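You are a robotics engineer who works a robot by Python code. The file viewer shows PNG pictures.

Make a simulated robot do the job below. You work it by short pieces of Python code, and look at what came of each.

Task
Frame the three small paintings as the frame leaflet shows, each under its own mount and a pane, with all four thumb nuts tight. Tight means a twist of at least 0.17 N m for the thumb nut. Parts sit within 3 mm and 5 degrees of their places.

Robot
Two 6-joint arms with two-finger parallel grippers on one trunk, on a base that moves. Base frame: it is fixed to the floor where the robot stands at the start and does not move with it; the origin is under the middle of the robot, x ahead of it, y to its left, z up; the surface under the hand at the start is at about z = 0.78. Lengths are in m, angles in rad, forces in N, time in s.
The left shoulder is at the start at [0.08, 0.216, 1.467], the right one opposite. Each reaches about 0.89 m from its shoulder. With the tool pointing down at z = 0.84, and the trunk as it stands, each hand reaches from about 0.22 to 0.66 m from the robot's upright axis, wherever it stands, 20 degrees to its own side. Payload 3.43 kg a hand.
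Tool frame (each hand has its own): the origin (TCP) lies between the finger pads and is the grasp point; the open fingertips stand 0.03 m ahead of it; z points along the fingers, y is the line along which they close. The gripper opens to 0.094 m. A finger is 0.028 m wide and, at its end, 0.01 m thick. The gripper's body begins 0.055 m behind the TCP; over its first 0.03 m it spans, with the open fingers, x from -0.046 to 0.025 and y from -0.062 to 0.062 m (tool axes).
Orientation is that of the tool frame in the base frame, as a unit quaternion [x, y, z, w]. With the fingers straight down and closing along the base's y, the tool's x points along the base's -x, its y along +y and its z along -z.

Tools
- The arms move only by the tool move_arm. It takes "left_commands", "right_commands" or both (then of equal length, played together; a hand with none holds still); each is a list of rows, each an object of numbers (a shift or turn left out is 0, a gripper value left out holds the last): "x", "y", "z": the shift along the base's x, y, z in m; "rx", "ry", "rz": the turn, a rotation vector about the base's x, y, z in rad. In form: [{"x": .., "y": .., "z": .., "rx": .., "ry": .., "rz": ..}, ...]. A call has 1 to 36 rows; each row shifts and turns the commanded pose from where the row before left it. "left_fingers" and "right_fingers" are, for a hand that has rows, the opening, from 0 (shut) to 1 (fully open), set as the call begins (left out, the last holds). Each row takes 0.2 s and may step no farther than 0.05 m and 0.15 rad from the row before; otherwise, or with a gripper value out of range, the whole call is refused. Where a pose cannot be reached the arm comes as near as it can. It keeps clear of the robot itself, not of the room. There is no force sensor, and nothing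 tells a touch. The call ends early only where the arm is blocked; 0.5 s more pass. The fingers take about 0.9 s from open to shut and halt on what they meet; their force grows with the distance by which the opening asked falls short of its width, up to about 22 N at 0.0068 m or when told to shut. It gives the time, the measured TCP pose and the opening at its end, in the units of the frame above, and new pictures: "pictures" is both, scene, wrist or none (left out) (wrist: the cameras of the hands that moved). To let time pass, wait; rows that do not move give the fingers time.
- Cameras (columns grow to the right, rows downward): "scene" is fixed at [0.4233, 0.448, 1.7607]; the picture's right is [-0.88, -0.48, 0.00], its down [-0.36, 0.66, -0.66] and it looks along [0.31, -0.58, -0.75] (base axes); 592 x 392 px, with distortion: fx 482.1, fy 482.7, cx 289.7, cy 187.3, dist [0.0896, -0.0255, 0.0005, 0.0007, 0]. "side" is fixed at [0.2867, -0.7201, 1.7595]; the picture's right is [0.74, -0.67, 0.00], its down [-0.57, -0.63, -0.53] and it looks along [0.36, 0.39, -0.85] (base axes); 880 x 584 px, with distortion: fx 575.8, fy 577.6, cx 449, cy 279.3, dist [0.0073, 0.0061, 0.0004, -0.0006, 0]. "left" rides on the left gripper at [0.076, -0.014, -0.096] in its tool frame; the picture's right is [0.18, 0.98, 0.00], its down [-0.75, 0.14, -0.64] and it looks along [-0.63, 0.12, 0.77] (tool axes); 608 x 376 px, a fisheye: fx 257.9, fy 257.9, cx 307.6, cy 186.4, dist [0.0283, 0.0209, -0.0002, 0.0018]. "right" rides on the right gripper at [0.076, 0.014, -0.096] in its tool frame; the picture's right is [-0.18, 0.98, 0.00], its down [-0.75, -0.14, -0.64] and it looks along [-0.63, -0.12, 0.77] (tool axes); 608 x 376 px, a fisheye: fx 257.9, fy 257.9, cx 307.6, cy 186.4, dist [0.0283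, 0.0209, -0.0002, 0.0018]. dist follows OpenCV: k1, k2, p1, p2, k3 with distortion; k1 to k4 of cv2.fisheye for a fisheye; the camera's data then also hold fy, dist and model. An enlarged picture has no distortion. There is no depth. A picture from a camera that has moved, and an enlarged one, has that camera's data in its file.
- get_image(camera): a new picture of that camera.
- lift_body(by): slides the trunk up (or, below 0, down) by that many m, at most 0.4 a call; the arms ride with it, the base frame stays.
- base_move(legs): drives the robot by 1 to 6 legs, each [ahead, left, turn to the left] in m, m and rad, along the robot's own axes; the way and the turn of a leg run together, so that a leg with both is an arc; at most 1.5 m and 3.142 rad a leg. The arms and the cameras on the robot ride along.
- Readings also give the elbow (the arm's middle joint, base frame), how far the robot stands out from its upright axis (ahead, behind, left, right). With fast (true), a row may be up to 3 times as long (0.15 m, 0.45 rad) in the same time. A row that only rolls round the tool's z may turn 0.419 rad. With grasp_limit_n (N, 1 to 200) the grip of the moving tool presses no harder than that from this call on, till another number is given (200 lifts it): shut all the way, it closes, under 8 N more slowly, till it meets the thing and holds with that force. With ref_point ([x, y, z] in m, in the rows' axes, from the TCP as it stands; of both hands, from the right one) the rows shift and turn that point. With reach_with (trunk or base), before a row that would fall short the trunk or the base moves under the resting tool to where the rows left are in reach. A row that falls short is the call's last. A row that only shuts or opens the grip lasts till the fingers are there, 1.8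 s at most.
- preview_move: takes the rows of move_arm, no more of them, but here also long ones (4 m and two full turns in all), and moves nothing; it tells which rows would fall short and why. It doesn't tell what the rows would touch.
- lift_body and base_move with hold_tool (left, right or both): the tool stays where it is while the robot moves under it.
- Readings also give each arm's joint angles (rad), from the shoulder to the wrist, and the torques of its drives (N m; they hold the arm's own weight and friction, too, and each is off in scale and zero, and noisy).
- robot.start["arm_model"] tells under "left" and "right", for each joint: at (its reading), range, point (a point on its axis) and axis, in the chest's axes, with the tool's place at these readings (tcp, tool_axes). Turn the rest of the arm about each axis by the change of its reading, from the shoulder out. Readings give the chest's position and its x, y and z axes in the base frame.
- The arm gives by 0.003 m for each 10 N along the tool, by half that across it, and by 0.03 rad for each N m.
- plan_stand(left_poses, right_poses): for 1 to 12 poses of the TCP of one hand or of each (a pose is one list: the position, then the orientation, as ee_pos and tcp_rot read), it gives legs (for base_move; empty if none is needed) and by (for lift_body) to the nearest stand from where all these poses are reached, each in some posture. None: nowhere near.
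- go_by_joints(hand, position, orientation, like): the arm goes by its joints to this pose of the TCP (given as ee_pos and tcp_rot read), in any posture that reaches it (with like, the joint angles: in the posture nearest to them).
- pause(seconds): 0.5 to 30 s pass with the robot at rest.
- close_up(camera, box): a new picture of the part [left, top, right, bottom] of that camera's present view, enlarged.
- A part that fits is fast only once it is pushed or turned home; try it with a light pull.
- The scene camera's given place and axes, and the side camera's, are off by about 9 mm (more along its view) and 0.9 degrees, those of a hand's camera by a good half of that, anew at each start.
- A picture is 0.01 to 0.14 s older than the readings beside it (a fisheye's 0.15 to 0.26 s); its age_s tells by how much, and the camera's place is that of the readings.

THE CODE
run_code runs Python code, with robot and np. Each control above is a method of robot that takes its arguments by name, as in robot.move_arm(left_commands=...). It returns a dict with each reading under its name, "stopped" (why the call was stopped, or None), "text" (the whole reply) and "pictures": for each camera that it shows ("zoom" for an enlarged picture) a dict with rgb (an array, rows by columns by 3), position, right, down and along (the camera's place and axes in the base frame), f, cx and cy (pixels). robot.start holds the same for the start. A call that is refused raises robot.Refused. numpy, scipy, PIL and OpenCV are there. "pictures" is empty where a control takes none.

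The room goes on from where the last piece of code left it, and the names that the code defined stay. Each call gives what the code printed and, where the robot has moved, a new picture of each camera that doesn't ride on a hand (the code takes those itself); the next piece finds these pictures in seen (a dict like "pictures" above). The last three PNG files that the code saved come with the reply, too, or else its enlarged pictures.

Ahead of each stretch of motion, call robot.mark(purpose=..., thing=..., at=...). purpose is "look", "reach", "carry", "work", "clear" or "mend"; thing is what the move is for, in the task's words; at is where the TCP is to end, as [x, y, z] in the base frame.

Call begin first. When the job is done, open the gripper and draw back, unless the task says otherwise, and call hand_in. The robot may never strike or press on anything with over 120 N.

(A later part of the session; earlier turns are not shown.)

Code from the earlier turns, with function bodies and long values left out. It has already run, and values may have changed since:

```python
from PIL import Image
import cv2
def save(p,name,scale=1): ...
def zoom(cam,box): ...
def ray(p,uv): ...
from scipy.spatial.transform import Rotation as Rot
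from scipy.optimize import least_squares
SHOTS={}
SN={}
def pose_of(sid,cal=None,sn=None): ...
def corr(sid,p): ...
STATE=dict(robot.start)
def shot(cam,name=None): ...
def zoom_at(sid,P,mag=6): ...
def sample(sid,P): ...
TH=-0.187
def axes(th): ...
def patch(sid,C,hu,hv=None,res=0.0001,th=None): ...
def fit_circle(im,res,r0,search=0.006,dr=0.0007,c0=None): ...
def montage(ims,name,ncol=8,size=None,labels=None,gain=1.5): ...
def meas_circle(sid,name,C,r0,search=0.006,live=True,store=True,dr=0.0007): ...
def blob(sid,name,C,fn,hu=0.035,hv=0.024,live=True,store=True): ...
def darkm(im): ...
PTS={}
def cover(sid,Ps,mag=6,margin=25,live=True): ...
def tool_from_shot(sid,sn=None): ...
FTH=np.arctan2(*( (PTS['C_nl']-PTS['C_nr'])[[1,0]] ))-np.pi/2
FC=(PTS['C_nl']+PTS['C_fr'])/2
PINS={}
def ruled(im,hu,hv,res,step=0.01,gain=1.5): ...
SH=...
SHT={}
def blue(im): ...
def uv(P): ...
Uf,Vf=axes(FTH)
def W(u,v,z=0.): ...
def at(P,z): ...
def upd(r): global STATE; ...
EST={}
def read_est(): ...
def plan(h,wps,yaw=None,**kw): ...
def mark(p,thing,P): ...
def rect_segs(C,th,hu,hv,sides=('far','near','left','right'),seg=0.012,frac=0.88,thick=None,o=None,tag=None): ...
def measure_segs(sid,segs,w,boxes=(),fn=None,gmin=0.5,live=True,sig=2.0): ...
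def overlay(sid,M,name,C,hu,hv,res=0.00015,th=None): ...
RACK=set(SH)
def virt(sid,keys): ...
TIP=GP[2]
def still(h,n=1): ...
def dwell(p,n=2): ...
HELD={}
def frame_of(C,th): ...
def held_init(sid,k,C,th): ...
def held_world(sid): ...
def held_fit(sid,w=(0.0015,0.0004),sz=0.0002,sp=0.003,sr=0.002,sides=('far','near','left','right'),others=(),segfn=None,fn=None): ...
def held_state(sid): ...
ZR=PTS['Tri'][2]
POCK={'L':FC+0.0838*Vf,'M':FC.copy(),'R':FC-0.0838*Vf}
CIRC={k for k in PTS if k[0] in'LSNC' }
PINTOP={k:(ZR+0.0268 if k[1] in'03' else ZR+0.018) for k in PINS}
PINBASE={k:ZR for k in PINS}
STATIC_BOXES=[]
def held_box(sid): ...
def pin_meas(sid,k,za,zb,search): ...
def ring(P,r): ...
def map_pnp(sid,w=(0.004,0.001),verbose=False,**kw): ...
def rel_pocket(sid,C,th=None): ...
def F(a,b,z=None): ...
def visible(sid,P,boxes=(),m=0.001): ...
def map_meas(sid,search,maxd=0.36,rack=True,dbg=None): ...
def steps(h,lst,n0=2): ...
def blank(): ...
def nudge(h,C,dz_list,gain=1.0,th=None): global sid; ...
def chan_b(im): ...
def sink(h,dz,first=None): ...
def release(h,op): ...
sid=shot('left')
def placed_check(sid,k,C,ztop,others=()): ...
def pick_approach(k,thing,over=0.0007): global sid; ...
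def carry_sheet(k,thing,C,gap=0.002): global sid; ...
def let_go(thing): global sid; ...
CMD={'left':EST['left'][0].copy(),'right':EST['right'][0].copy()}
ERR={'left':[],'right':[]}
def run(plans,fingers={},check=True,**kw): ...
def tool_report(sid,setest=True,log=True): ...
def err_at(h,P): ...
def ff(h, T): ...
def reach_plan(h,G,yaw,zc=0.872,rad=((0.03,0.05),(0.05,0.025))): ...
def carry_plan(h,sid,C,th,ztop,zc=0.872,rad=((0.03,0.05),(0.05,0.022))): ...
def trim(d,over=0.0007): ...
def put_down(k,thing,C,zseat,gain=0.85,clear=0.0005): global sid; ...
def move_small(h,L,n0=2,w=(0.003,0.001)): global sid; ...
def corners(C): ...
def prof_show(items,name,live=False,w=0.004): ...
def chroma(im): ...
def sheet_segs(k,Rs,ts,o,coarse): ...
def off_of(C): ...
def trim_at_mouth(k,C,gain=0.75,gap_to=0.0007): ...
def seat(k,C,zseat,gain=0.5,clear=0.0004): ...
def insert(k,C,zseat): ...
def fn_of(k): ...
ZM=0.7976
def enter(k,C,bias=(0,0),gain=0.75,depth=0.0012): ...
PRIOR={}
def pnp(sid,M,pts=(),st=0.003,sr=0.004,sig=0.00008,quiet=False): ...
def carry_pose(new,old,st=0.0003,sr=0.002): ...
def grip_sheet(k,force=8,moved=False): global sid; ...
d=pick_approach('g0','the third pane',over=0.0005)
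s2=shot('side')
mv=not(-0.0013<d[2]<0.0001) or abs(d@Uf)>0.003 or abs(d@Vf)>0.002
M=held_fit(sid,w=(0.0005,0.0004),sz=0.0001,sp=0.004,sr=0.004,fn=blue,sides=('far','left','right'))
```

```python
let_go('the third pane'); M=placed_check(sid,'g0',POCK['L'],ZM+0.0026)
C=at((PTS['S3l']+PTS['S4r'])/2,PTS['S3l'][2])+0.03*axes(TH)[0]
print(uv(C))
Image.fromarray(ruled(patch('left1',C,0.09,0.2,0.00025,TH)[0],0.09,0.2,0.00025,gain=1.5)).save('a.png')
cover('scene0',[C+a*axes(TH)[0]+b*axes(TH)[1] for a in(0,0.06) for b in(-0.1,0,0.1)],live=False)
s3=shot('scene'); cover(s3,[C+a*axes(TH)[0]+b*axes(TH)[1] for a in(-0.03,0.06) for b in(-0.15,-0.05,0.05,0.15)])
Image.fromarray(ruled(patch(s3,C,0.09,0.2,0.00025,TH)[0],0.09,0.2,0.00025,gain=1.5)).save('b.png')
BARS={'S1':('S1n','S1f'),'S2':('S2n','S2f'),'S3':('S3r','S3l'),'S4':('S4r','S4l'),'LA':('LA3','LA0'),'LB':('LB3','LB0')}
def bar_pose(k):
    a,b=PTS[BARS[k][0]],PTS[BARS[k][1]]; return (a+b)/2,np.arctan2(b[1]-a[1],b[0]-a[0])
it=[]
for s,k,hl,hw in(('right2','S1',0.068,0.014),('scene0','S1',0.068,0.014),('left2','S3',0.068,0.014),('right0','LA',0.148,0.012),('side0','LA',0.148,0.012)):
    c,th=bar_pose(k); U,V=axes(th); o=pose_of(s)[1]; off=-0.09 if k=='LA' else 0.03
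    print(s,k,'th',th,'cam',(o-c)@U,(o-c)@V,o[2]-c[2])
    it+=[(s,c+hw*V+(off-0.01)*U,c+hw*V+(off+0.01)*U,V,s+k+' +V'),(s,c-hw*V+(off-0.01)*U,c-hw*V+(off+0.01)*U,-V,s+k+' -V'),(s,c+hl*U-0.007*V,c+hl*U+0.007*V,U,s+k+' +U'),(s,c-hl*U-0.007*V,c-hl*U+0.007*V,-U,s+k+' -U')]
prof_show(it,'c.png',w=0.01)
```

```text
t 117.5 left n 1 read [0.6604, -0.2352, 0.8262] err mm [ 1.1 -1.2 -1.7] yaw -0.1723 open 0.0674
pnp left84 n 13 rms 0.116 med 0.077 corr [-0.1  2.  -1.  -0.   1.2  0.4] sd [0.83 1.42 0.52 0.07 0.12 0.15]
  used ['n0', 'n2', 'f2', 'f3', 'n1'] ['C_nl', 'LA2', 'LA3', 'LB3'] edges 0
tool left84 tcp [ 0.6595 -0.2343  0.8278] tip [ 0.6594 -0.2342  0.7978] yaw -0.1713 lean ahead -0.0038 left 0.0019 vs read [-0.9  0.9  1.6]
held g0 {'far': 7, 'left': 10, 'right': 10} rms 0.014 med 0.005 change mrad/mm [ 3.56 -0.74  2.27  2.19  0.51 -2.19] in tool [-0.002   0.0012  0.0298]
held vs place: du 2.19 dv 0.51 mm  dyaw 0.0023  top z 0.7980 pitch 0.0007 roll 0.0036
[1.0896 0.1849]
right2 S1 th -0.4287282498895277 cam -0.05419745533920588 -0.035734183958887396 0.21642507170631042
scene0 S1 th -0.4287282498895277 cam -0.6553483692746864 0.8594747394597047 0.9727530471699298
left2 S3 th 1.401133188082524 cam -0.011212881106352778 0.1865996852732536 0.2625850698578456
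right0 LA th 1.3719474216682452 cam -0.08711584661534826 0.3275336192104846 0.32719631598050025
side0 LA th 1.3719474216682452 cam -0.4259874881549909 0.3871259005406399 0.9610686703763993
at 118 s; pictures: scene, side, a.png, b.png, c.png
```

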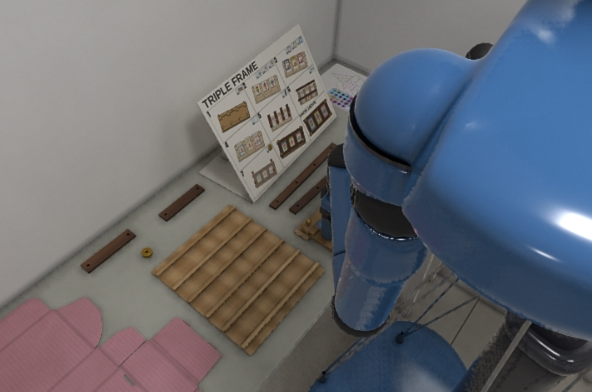

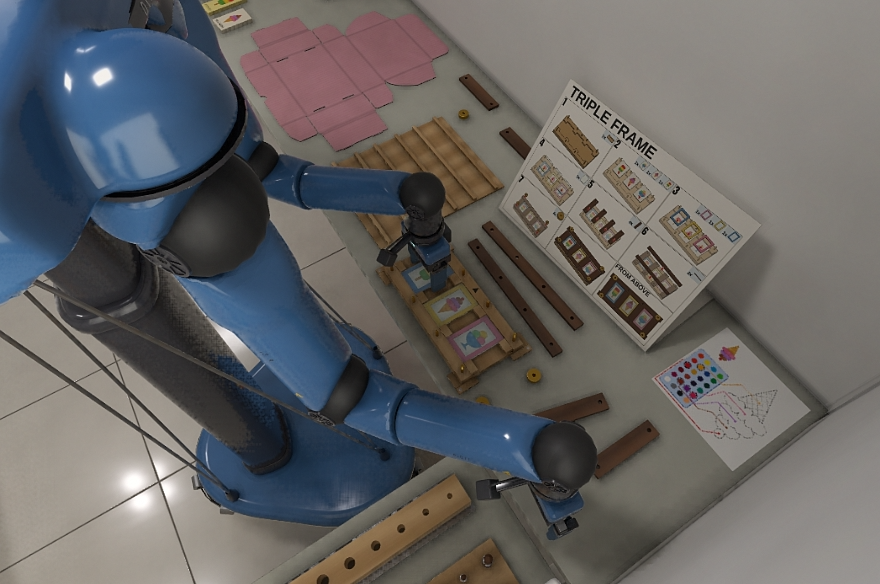

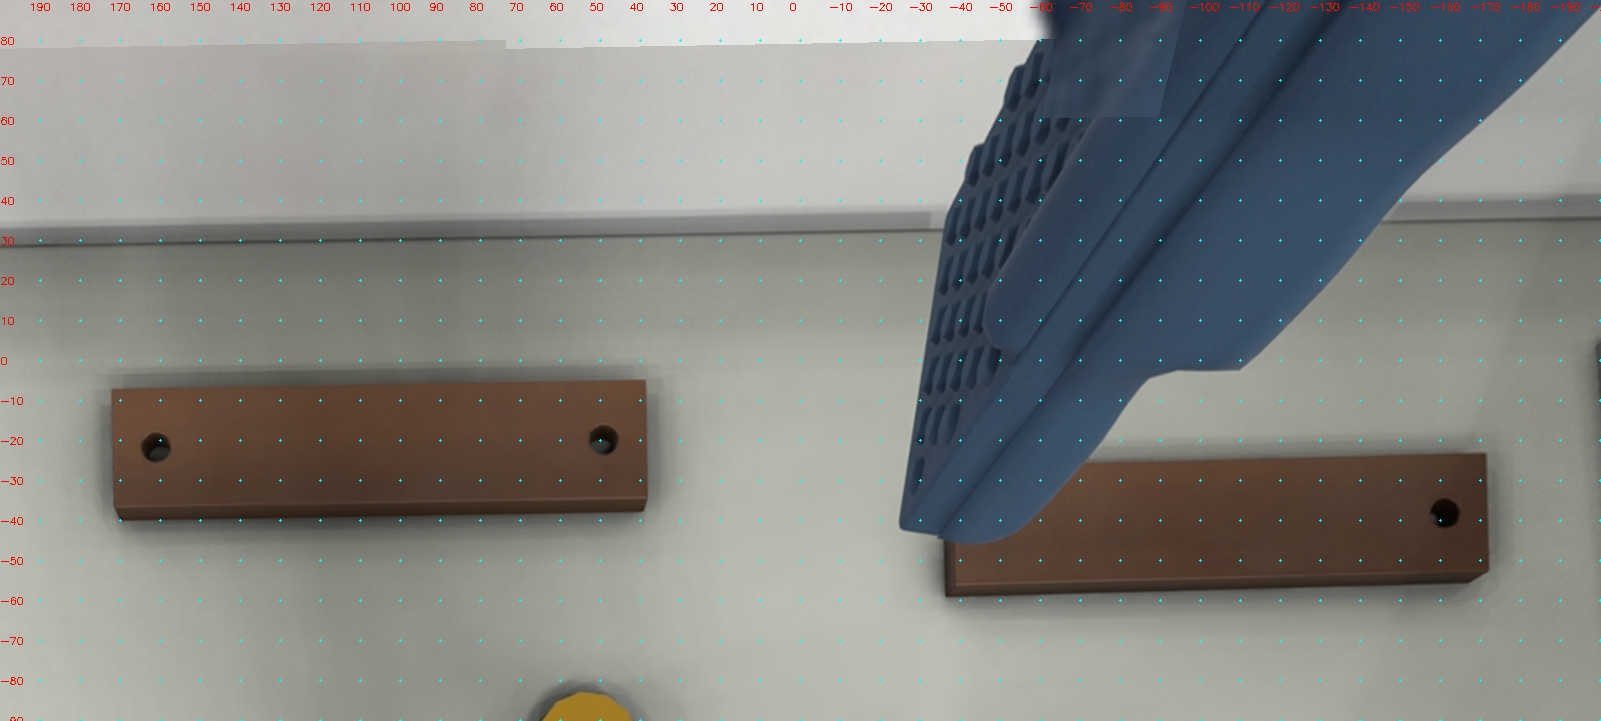

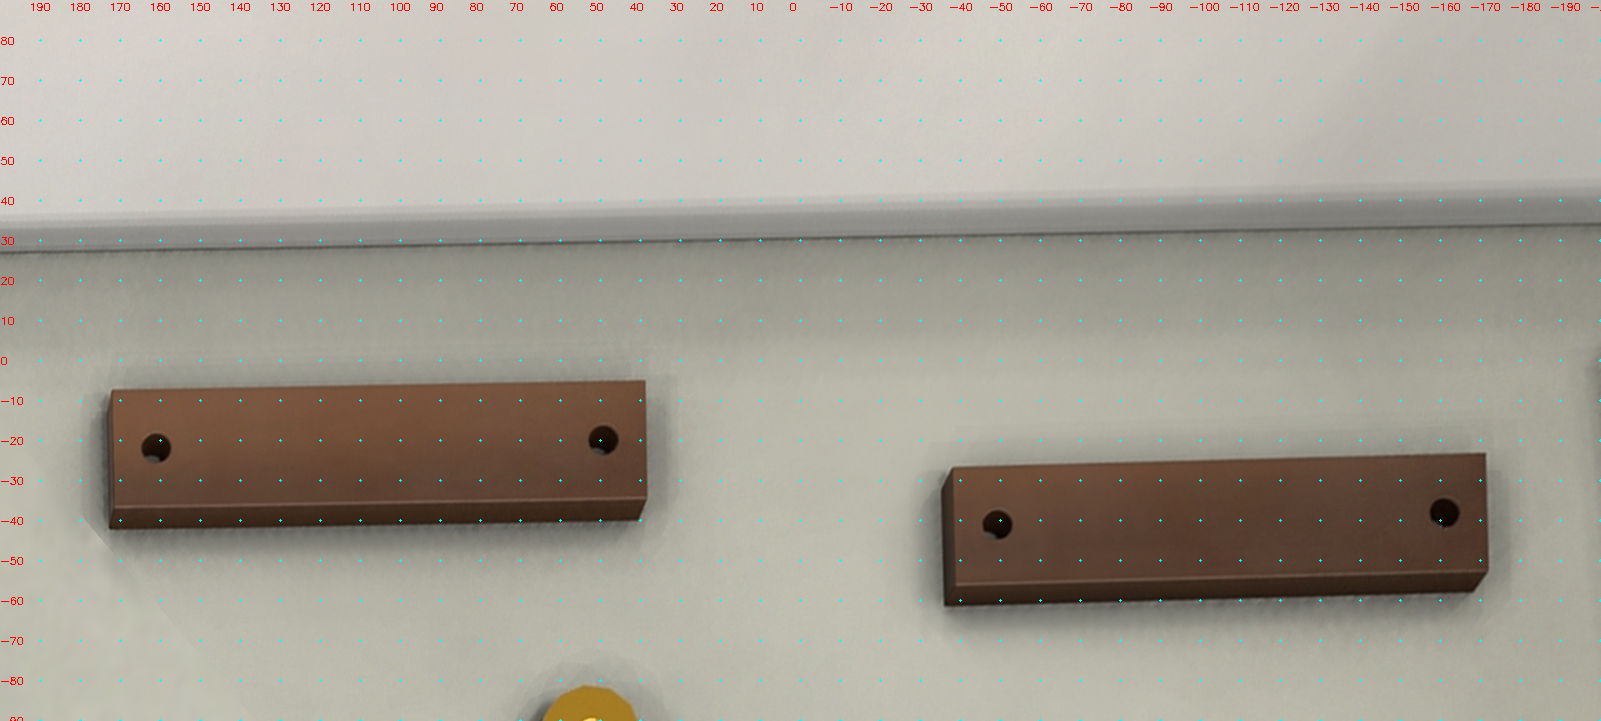

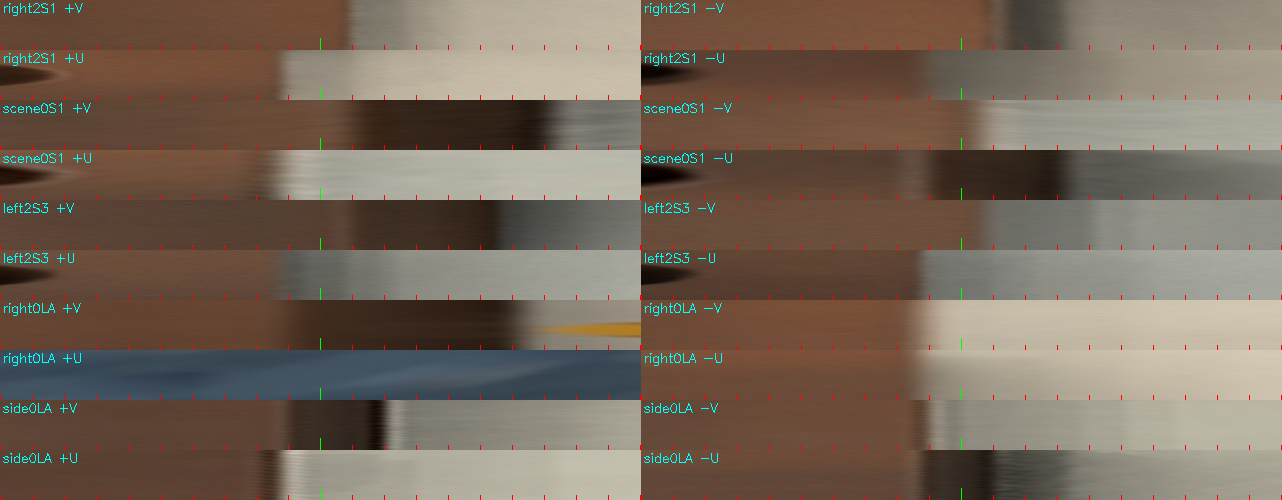

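```python
z1=zoom('scene',[300,10,380,70]); z2=zoom('side',[790,370,879,440]); save(z1,'a.png',1.3); save(z2,'b.png',1)
Rt,tt=tool_from_shot('left1'); p=corr('left1',SHOTS['left1']['pic'])
for px in((335,433),(945,494),(275,552),(992,595),(300,578),(975,615)):
    d=Rt.T@ray(p,np.array(px)/2); o=Rt.T@(p['position']-tt); print(px,o+d*(0.025-o[0])/d[0])
s2=shot('side'); R,t=tool_from_shot(sid)
a=np.arange(-0.12,0.12,0.0004); b=np.arange(-0.28,0.04,0.0004)
P=t+np.stack(np.broadcast_arrays(a[None,:],0.0,b[:,None]),-1)@R.T
cover(s2,P[::100,::100],mag=4)
im=np.clip(sample(s2,P)*1.6,0,255).astype(np.uint8)
for x in np.arange(-0.1,0.11,0.02): cv2.line(im,(int((x+0.12)/0.0004),0),(int((x+0.12)/0.0004),799),(0,255,255),1) if abs(abs(x)-0.04)<1e-6 or abs(abs(x)-0.06)<1e-6 else None
Image.fromarray(im).save('c.png')
```

```text
(335, 433) [ 0.025  -0.0453 -0.0563]
(945, 494) [ 0.025   0.0456 -0.0561]
(275, 552) [ 0.025  -0.046  -0.0746]
(992, 595) [ 0.025   0.0456 -0.0746]
(300, 578) [ 0.025  -0.0419 -0.0769]
(975, 615) [ 0.025   0.0405 -0.0774]
at 118 s; pictures: a.png, b.png, c.png
```

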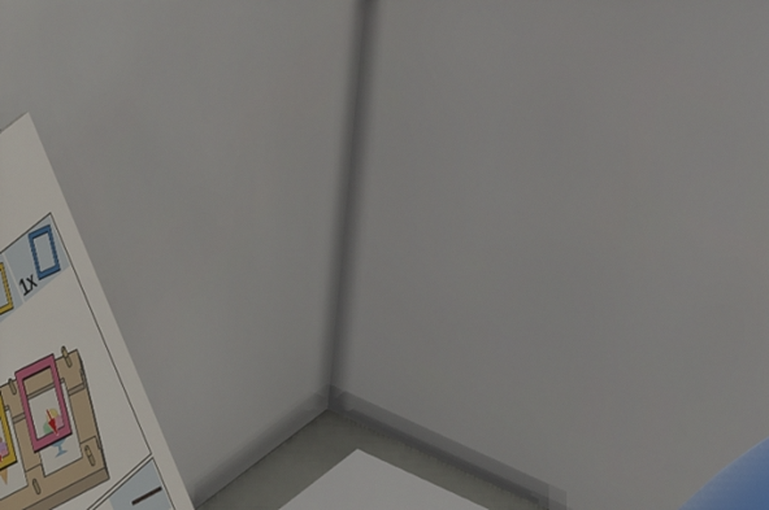

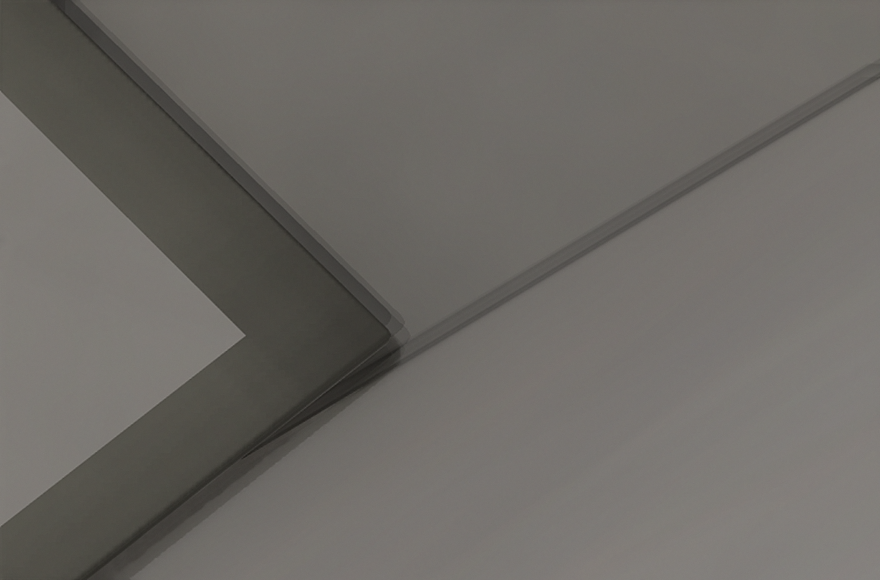

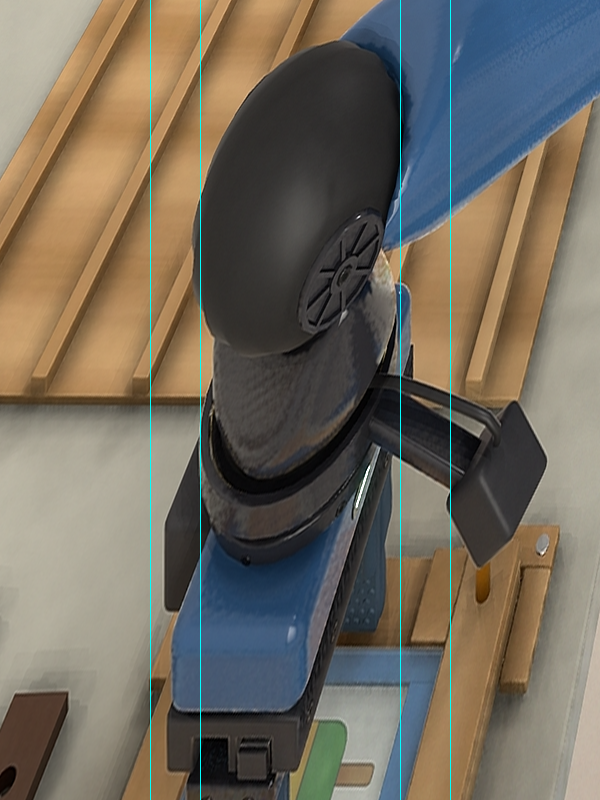

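```python
ZT=0.7814
BD={k:((0.0668,0.0149,0.0072) if k[0]=='S' else (0.1468,0.011,0.0075)) for k in BARS}
ONTABLE=set(BARS); BARPOSE={k:bar_pose(k) for k in BARS}
_mm=map_meas
def map_meas(sid,search,**kw):
    M,pts,tags=_mm(sid,search,**kw); o=pose_of(sid)[1]; bx=held_box(sid)+STATIC_BOXES+[(PINS[k],0,0.002,0.002,ZR,PINTOP[k]) for k in PINS]+[(FC,FTH,0.066,0.14,0.78,ZR)]
    if search<=0.001:
        for k in ONTABLE:
            c,th=BARPOSE[k]; hl,hw,t=BD[k]
            sg=[s for s in rect_segs(c,th,hl,hw,seg=0.025,frac=0.9) if (o-s[0])@s[2]<0 and np.linalg.norm(s[0]-o)<0.24]
            for m in measure_segs(sid,sg,0.0007,bx): m['w']=0.5; M.append(m)
    return M,pts,tags
def wrap(a): return (a+np.pi)%(2*np.pi)-np.pi
c4,th4=BARPOSE['S4']; yaw4=th4-np.pi; U0,V0=axes(TH)
dB=0.05*U0+0.015*V0
H4=at(c4-dB,0.852)
mark('reach','a short bar',at(c4,ZT+TIP+0.001))
p0=EST['left'][0]
run({'left':plan('left',[at(p0,0.872),W(0.85,0.065,0.872),H4],yaw4,rad=[(0.03,0.05),0.08],yspan=(0.12,0.75))},{'left':0.068})
s2=shot('side'); cover(s2,[POCK[k]+a*Uf+b*Vf for k in POCK for a in(-0.05,0.05) for b in(-0.04,0.04)])
Image.fromarray(ruled(patch(s2,at(FC,0.8003),0.07,0.145,0.00018,FTH)[0],0.07,0.145,0.00018,gain=1.6)).save('a.png')
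SIDE_AFTER_PANES=s2
hd=STATE['robot x, y, heading'][2]; Ub,Vb=axes(hd)
r=upd(robot.base_move(legs=[[float(dB@Ub),float(dB@Vb),0.0]])); print(r['text']); read_est()
```

```text
t 122.0 left n 20 read [0.9955, -0.1225, 0.8519] err mm [ 1.  -0.3 -0.1] yaw -1.7350 open 0.0674
t: 123.7
left_ee_pos: [1.0474, -0.1176, 0.8504]
left_tcp_rot: [0.763, 0.647, -0.002, -0.001]
left_opening: 0.0674
left_joint angles: [-0.021, 0.578, 0.0, 1.063, 0.002, -1.642, -1.374]
left_joint torques: [-0.38, 18.53, 0.62, 7.73, 0.02, -0.31, 0.0]
left_elbow: [0.7485, -0.004, 1.0718]
right_ee_pos: [0.5564, -0.6665, 0.87]
right_tcp_rot: [0.169, 0.986, 0.0, 0.0]
right_opening: 0.0939
right_joint angles: [0.775, 0.075, 0.0, 1.862, 0.0, -1.937, -0.775]
right_joint torques: [0.94, 11.36, -1.12, 7.0, -0.19, -0.13, 0.05]
right_elbow: [0.4197, -0.386, 0.999]
trunk travel left (down, up): [-0.686, 0.154]
robot x, y, heading: [0.3867, -0.1012, -0.339]
stands out: [0.68, 0.381, 0.356, 0.539]
chest position: [0.3873, -0.1004, 1.3553]
chest axes: [[0.9426, -0.3338, -0.0004], [0.3338, 0.9426, 0.0], [0.0004, -0.0002, 1.0]]
at 124 s; pictures: scene, side, a.png
```

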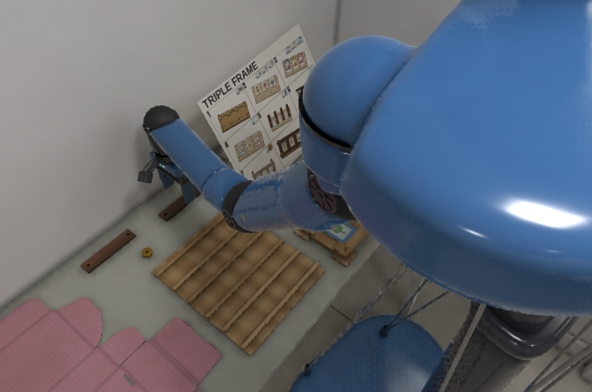

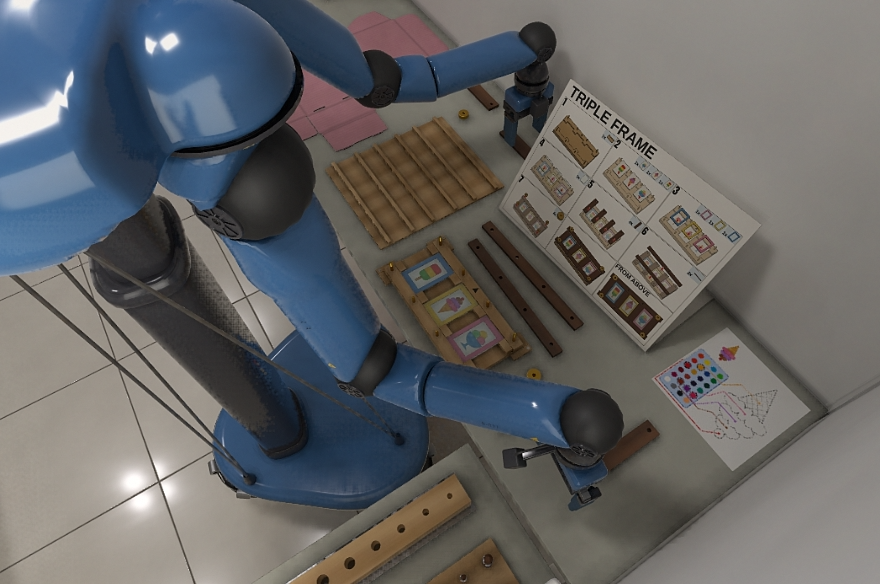

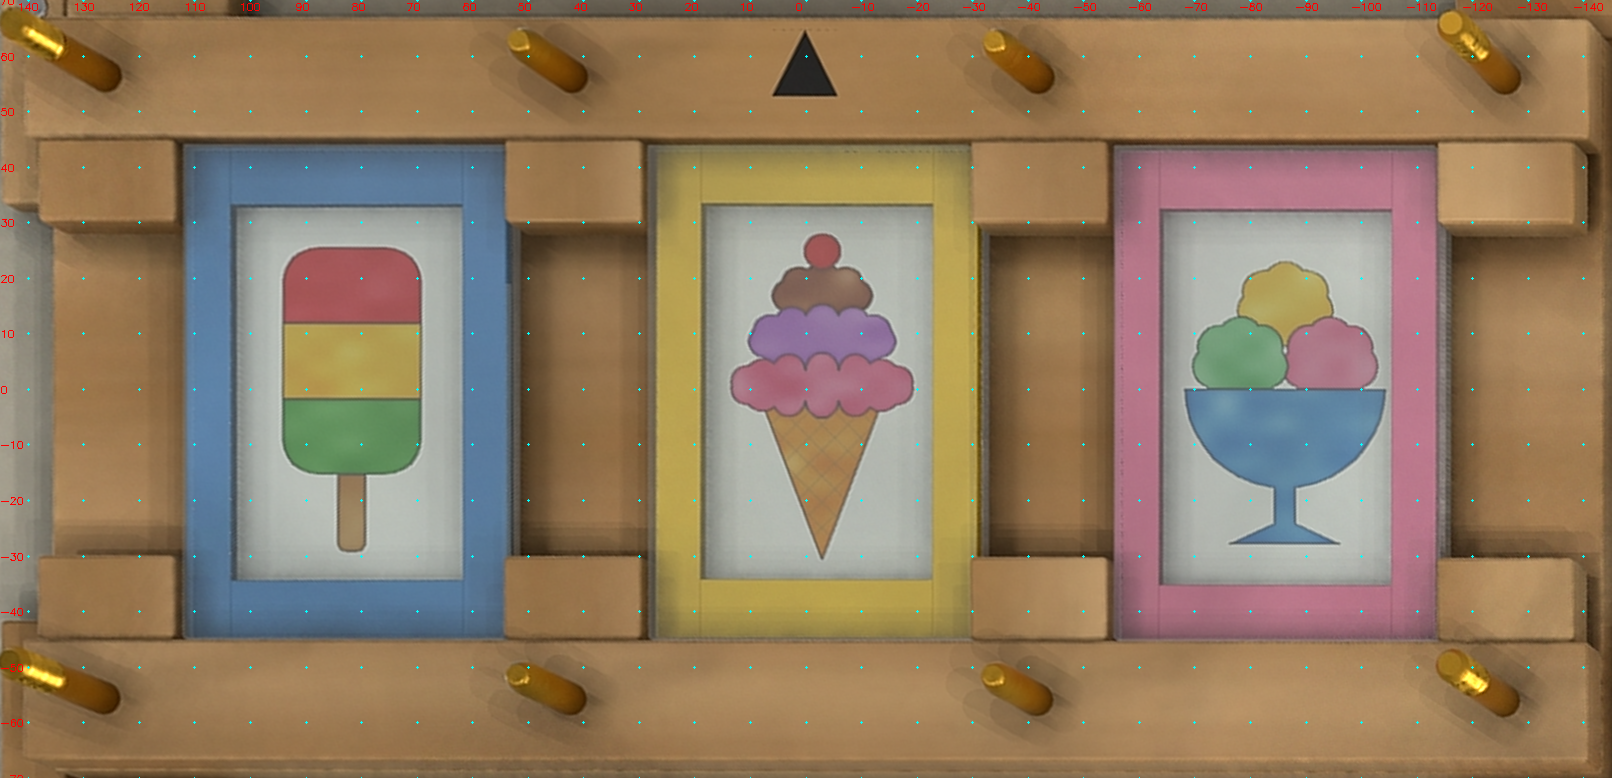

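```python
for s in('side1',SIDE_AFTER_PANES):
    out=[]
    for k in PINS:
        if s=='side1' and k not in('f0','n0'): continue
        m=pin_meas(s,k,ZR+0.002,ZR+0.01,0.001) if s!='side1' else None
        if m: out.append((k,round(m['off']*1e3,2)))
    print(s,out)
X,v=blob(SIDE_AFTER_PANES,'Tri',PTS['Tri'],darkm,0.0085,0.0075,store=False,live=False); print('tri',(X-PTS['Tri'])@Uf*1e3,(X-PTS['Tri'])@Vf*1e3)
ERR['left']=[]; CMD['left']=EST['left'][0].copy(); CMD['right']=EST['right'][0].copy()
sid=shot('left'); dbg=[]; map_pnp(sid,w=(0.004,0.001),dbg=dbg,verbose=True); R,t,tip,yaw=tool_report(sid)
montage([d[0] for d in dbg],'b.png',10,(150,150),[d[1] for d in dbg]); save(SHOTS[sid]['pic'],'a.png',1.5); print(c4,yaw4)
```

```text
side1 []
side87 [('n0', np.float64(0.05)), ('n2', np.float64(-0.17)), ('n3', np.float64(-0.38)), ('f0', np.float64(0.25)), ('f1', np.float64(0.16)), ('f2', np.float64(0.09)), ('f3', np.float64(0.07)), ('n1', np.float64(-0.07))]
tri -0.15440883876641984 -0.2968638644834758
pnp left88 n 14 rms 0.074 med 0.029 corr [ 2.9  3.5 -1.  -1.6  0.7 -0.2] sd [2.98 1.32 0.44 0.1  0.16 0.23]
  used [] ['LB0', 'S4l', 'S4r', 'Tri'] edges 6
[-0.01 -0.    0.02  0.07  0.1   0.12  0.15  0.03 -0.15  0.03 -0.01 -0.05 -0.06  0.    0.  ]
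tool left88 tcp [ 1.0473 -0.117   0.851 ] tip [ 1.0471 -0.117   0.8211] yaw -1.7359 lean ahead -0.0013 left -0.0061 vs read [-0.1  0.6  0.6]
[ 1.0465 -0.1168  0.7886] -1.731734581639794
at 124 s; pictures: b.png, a.png
```

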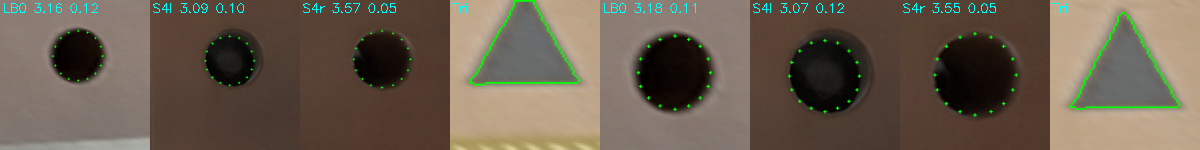

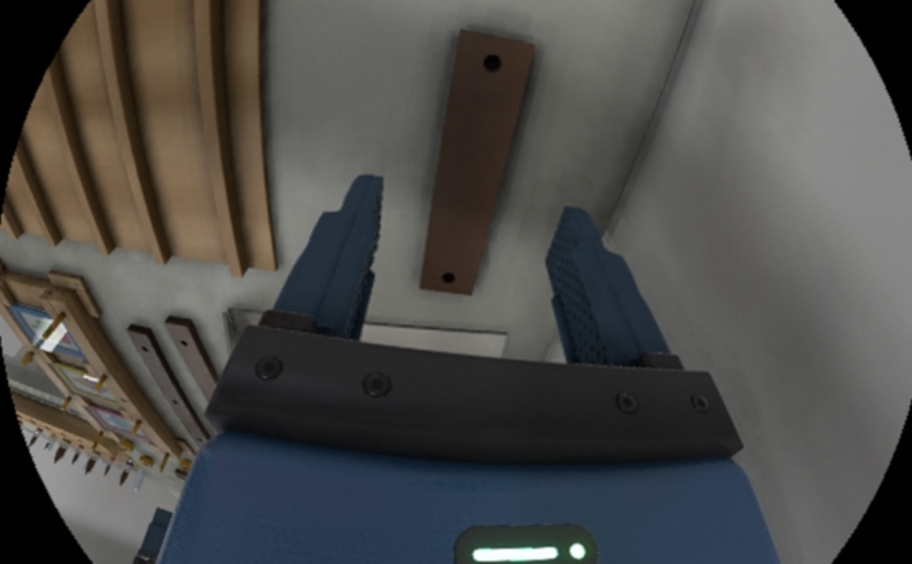

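```python
def set_frame(C,th):
    global FC,FTH,Uf,Vf
    loc={k:np.array([(PINS[k]-FC)@Uf,(PINS[k]-FC)@Vf]) for k in PINS}; tl=np.array([(PTS['Tri']-FC)@Uf,(PTS['Tri']-FC)@Vf])
    FC=at(C,FC[2]); FTH=th; Uf,Vf=axes(th)
    for k in PINS: PINS[k]=FC+loc[k][0]*Uf+loc[k][1]*Vf
    PTS['Tri']=at(FC+tl[0]*Uf+tl[1]*Vf,PTS['Tri'][2])
    POCK.update({'L':FC+0.0838*Vf,'M':FC.copy(),'R':FC-0.0838*Vf})
def refit_frame(sids,tri=True,apply=True):
    A=[];B=[]
    for s in sids:
        o=pose_of(s)[1]
        for k in PINS:
            za,zb=PINBASE[k]+0.002,min(PINBASE[k]+0.010,PINTOP[k]-0.003)
            if zb-za<0.002 or not visible(s,np.array([at(PINS[k],za),at(PINS[k],zb)])).all(): continue
            m=pin_meas(s,k,za,zb,0.001)
            if not m: continue
            d=at(PINS[k]-o,0); d/=np.linalg.norm(d); sv=np.array([d[1],-d[0],0]); A.append([sv[0],sv[1],sv@np.cross([0,0,1],PINS[k]-FC)]); B.append(m['off'])
        if tri and visible(s,PTS['Tri']).all():
            X,v=blob(s,'Tri',PTS['Tri'],darkm,0.0085,0.0075,store=False); c=np.cross([0,0,1],PTS['Tri']-FC)
            for i in(0,1): A.append([2*(i==0),2*(i==1),2*c[i]]); B.append(2*(X-PTS['Tri'])[i])
    A=np.array(A);B=np.array(B); s=least_squares(lambda x:A@x-B,np.zeros(3),loss='soft_l1',f_scale=0.0001,x_scale=0.001); x=s.x
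    print('frame shift u %.2f v %.2f mm, turn %.4f, res'%(np.r_[x[:2],0]@Uf*1e3,np.r_[x[:2],0]@Vf*1e3,x[2]),np.round(s.fun*1e3,2))
    if apply: set_frame(FC+np.r_[x[:2],0],FTH+x[2])
_zoom_at=zoom_at
def zoom_at(sid_,P,mag=6):
    if SHOTS[sid_]['state'].get('t')!=STATE.get('t'): return None
    return _zoom_at(sid_,P,mag)
refit_frame([SIDE_AFTER_PANES])
def fit_circle_strict(*a,**k): return fit_circle(*a,**k)
def bar_segs(k,Rs,ts,o,coarse):
    hl,hw,t=BD[k]; out=[]
    for A,B,n,tag in rect_segs(np.zeros(3),0,hl,hw,seg=0.012 if k[0]=='S' else 0.02,frac=0.9):
        f=(o-(ts+Rs@A))@(Rs@n)
        out.append((A-[0,0,t*(f>0)],B-[0,0,t*(f>0)],n,tag))
    return out
def lum(im): return im.mean(-1,keepdims=True)
G=at(c4,ZT+TIP+0.0012); mark('reach','a short bar',G)
run({'left':dwell(plan('left',[G],yaw4,s0=0.008))},{'left':0.046})
sid=shot('left'); CIRC.discard('S4l'); map_pnp(sid,w=(0.003,0.001),verbose=True); R,t,tip,yaw=tool_report(sid); print('tip-bar',(tip-c4)*1e3,'above table',(tip[2]-ZT)*1e3,yaw-yaw4)
cover(sid,[c4+a*axes(yaw4)[0] for a in(-0.06,-0.03,0,0.03,0.06)])
Image.fromarray(ruled(patch(sid,c4,0.075,0.04,0.00012,yaw4)[0],0.075,0.04,0.00012,gain=2)).save('a.png')
```

```text
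frame shift u -0.15 v -0.19 mm, turn -0.0020, res [ 0.07 -0.    0.09 -0.01 -0.04 -0.07 -0.13  0.04 -0.   -0.02]
t 126.1 left n 6 read [1.0485, -0.1174, 0.8137] err mm [ 2.  -0.6  1.1] yaw -1.7337 open 0.0457
pnp left89 n 13 rms 0.045 med 0.034 corr [ 0.9 -0.  -1.  -1.6  2.   0. ] sd [0.78 1.18 1.12 0.1  0.41 0.36]
  used [] ['C_fl', 'LA0', 'S4r', 'Tri'] edges 5
[-0.01  0.    0.03  0.03  0.04  0.05 -0.01 -0.07 -0.11 -0.04  0.03  0.01  0.04  0.  ]
tool left89 tcp [ 1.0464 -0.1158  0.8139] tip [ 1.0465 -0.1157  0.7839] yaw -1.7346 lean ahead -0.0018 left 0.0021 vs read [-2.1  1.6  0.2]
tip-bar [-0.0067  1.0374 -4.7214] above table 2.5123885396484136 -0.002873384429821213
at 126 s; pictures: scene, side, a.png
```

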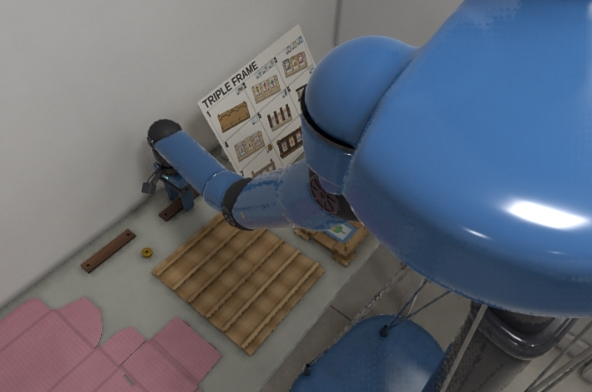

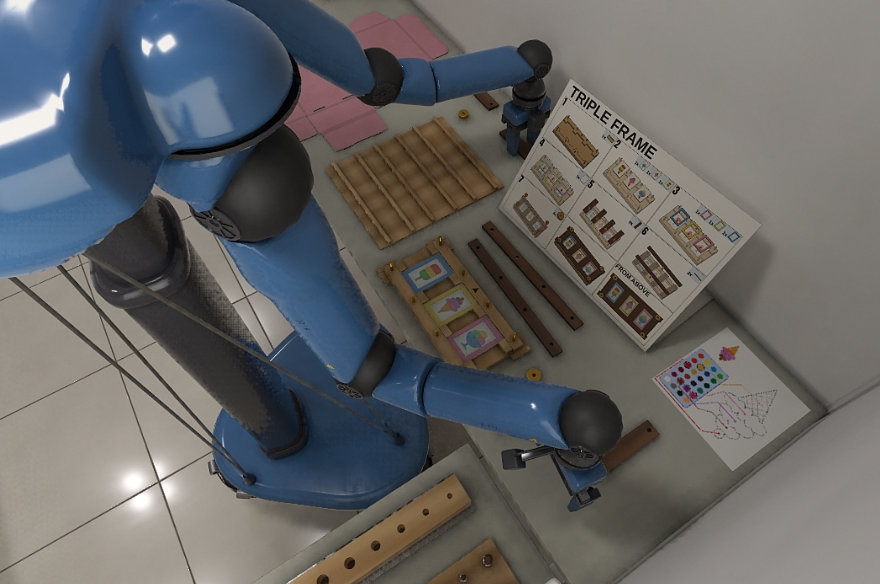

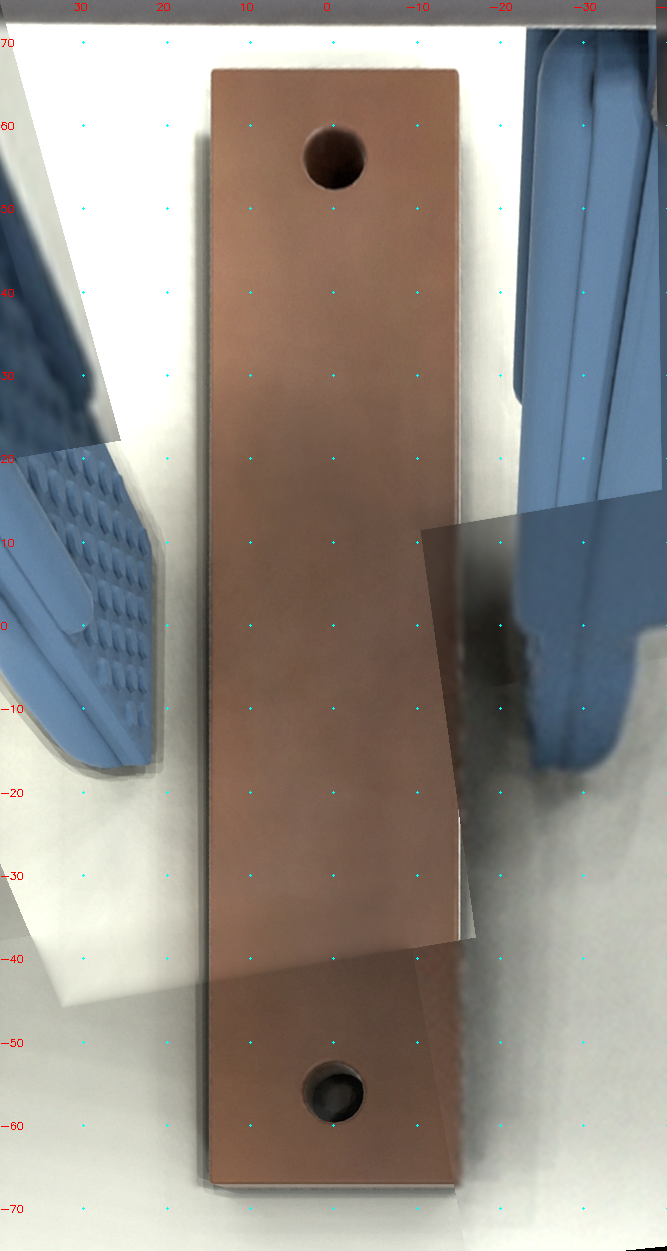

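```python
HOLES={k:([-0.0559,0.0559] if k[0]=='S' else [-0.1258,-0.0419,0.0419,0.1258]) for k in BARS}
HR={'S':0.00365,'L':0.0035}
def bar_fit(sid,w=(0.0015,0.0005),sz=0.0002,sp=0.003,sr=0.003,others=(),dbg=None,use_holes=True):
    k=HELD['k']; Rt,tt=tool_from_shot(sid); R0,t0=held_world(sid); x=np.zeros(6)
    def pose_(x): return R0@Rot.from_rotvec(x[:3]).as_matrix(),t0+R0@x[3:]
    for ww in w:
        Rs,ts=pose_(x); MM=[]; HH=[]
        for s in (sid,)+tuple(others):
            R,o=pose_of(s)
            for A,B,n,tag in bar_segs(k,Rs,ts,o,False):
                if np.linalg.norm(ts+Rs@A-o)>0.26 and s==sid: continue
                m=measure_segs(s,[(ts+Rs@A,ts+Rs@B,Rs@n,tag)],ww,gmin=0.6)
                if m: m[0].update(L=(A+B)/2,nl=n,o=o,d=R@m[0]['ray'],sid=s); MM+=m
            for a in HOLES[k] if use_holes else []:
                P=ts+Rs@np.array([a,0,0])
                if not visible(s,ring(P,0.004),m=0.0003).all(): continue
                X,r,e,v=meas_circle(s,'h',P,HR[k[0]],max(ww,0.0006),store=False,dr=0.00035)
                if dbg is not None and ww==w[-1]: dbg.append((v,'%s %.0f r%.2f e%.2f'%(s[:2],a*1e3,r*1e3,e*1e3)))
                if e<0.00012 and abs(r-HR[k[0]])<0.0003: HH.append(dict(L=np.array([a,0,0]),o=o,d=(X-o)/np.linalg.norm(X-o),sid=s))
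        def f(x):
            Rs,ts=pose_(x); r=[]
            for m in MM:
                ol=Rs.T@(m['o']-ts); dl=Rs.T@m['d']; X=ol+dl*(m['L'][2]-ol[2])/dl[2]; r.append((X-m['L'])@m['nl']/(0.0002 if m['sid']==sid else 0.0003))
            for m in HH:
                ol=Rs.T@(m['o']-ts); dl=Rs.T@m['d']; X=ol+dl*(-ol[2])/dl[2]; r+=list((X-m['L'])[:2]/(0.00006 if m['sid']==sid else 0.00008))
            return np.r_[r,x/np.array([sr,sp,0.02,0.003,0.003,sz])]
        s=least_squares(f,x,loss='soft_l1',x_scale=0.001); x=s.x
    Rs,ts=pose_(x); HELD.update(R=Rt.T@Rs,t=Rt.T@(ts-tt)); res=s.fun[:-6]
    print('bar',k,'edges',len(MM),'holes',[(m['sid'][:2],round(m['L'][0]*1e3)) for m in HH],'res edges %.2f holes'%(np.median(np.abs(res[:len(MM)]))*0.2),np.round(res[len(MM):]*0.06,2),'change',np.round(x*1e3,2),'in tool',HELD['t'])
    return MM
def hole_report(pins):
    Rs,ts=held_world(sid); k=HELD['k']; out=[]
    for a in HOLES[k]:
        P=ts+Rs@np.array([a,0,-BD[k][2]]); pk=min(pins,key=lambda p:np.linalg.norm((PINS[p]-P)[:2])); d=P-PINS[pk]
        out.append([d@Uf,d@Vf,P[2]-PINTOP[pk]]); print('  hole over %s: du %.2f dv %.2f, underside %.2f over its tip, z %.4f'%(pk,d@Uf*1e3,d@Vf*1e3,(P[2]-PINTOP[pk])*1e3,P[2]))
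    return np.array(out)
def grip_bar(h,k,yaw,force=16,others=()):
    global sid
    old=sid; c=BARPOSE[k][0]; run({h:still(h)},{h:0.0},grasp_limit_n=force); ONTABLE.discard(k)
    for n in list(CIRC):
        if n.startswith(k): CIRC.discard(n)
    sid=shot(h); carry_pose(sid,old,0.0004,0.003); HELD.clear(); HELD.update(hand=h,dims=BD[k]); held_init(sid,k,c,yaw)
    map_pnp(sid,w=(0.002,0.001)); tool_report(sid); held_init(sid,k,c,yaw)
    dbg=[]; M=bar_fit(sid,w=(0.0025,0.0005),sz=0.0004,dbg=dbg,others=[shot(o) for o in others])
    if dbg: montage([d[0] for d in dbg],'b.png',10,(200,200),[d[1] for d in dbg],gain=2)
def bar_target(h,C,th,ztop):
    ts,yw,_,_=held_state(sid); p0,y0=EST[h]; dy=wrap(th-yw)
    return ff(h,at(C,ztop)+Rot.from_euler('z',dy).apply(p0-ts)),y0+dy
def bar_look(h,pins,others=(),w=(0.004,0.001),fitw=(0.0006,0.0004),**kw):
    global sid
    sid=shot(h); map_pnp(sid,w=w); tool_report(sid); dbg=[]
    M=bar_fit(sid,w=fitw,dbg=dbg,others=[shot(o) for o in others],**kw); ts,yw,p,r=held_state(sid); print('  pitch %.4f roll %.4f'%(p,r))
    if dbg: montage([d[0] for d in dbg],'b.png',10,(240,240),[d[1] for d in dbg],gain=2)
    return hole_report(pins)
grip_bar('left','S4',yaw4)
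C=(PINS['n1']+PINS['f1'])/2
T,yT=bar_target('left',C,FTH,PINTOP['n1']+0.003+0.0072); mark('carry','a short bar',T-[0,0,0.021])
p0=EST['left'][0]
run({'left':dwell(plan('left',[at(p0,0.868),W(0.86,0.06,0.874),at(T,0.874),T],yT,rad=[(0.03,0.05),0.08,(0.05,0.018)],s0=0.005,s1=0.003,yspan=(0.17,0.8)))})
H=bar_look('left',['n1','f1'],others=['side']); save(SHOTS[sid]['pic'],'a.png',2)
s2=shot('side'); save(zoom_at(s2,at(C,0.82),7),'c.png',1.3)
```

```text
t 127.8 left n 1 read [1.049, -0.1177, 0.814] err mm [ 2.5 -2.   0.1] yaw -1.7337 open 0.0295
pnp left90 n 4 rms 0.029 med 0.026 corr [-2.3 -1.4  0.5 -1.6  0.3  0.2] sd [4.21 2.82 1.38 0.37 0.53 0.37]
  used [] ['LB0', 'Tri'] edges 0
tool left90 tcp [ 1.0466 -0.1162  0.8142] tip [ 1.0465 -0.1163  0.7842] yaw -1.7323 lean ahead 0.0017 left -0.0011 vs read [-2.4  1.5  0.2]
bar S4 edges 11 holes [('le', -56), ('le', 56)] res edges 0.05 holes [-0.04  0.01 -0.    0.  ] change [ 0.03 -1.45  1.25  0.31  0.07 -0.45] in tool [-0.0008  0.0001  0.026 ]
t 132.7 left n 24 read [0.6515, -0.2753, 0.8546] err mm [ 0.1 -0.3 -1.7] yaw -0.1723 open 0.0295
pnp left91 n 12 rms 0.022 med 0.021 corr [ 3.7  1.6 -0.  -1.   0.6  0.5] sd [0.77 0.59 0.38 0.05 0.16 0.11]
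  used ['n0', 'n2', 'f2', 'f3'] ['C_nl', 'LA3', 'LB3', 'N1'] edges 0
tool left91 tcp [ 0.6514 -0.2752  0.8564] tip [ 0.6514 -0.2752  0.8265] yaw -0.1717 lean ahead 0.0002 left 0.0005 vs read [-0.1  0.1  1.8]
bar S4 edges 20 holes [('le', -56), ('le', 56), ('si', -56)] res edges 0.07 holes [ 0.07 -0.04  0.01  0.02 -0.25  0.11] change [-0.29  0.02 -0.35 -0.06 -0.09  0.1 ] in tool [-0.0007 -0.      0.0259]
  pitch -0.0001 roll 0.0014
  hole over n1: du -0.04 dv -0.40, underside 3.80 over its tip, z 0.8233
  hole over f1: du -0.01 dv -0.26, underside 3.78 over its tip, z 0.8233
at 133 s; pictures: scene, side, b.png, a.png, c.png
```

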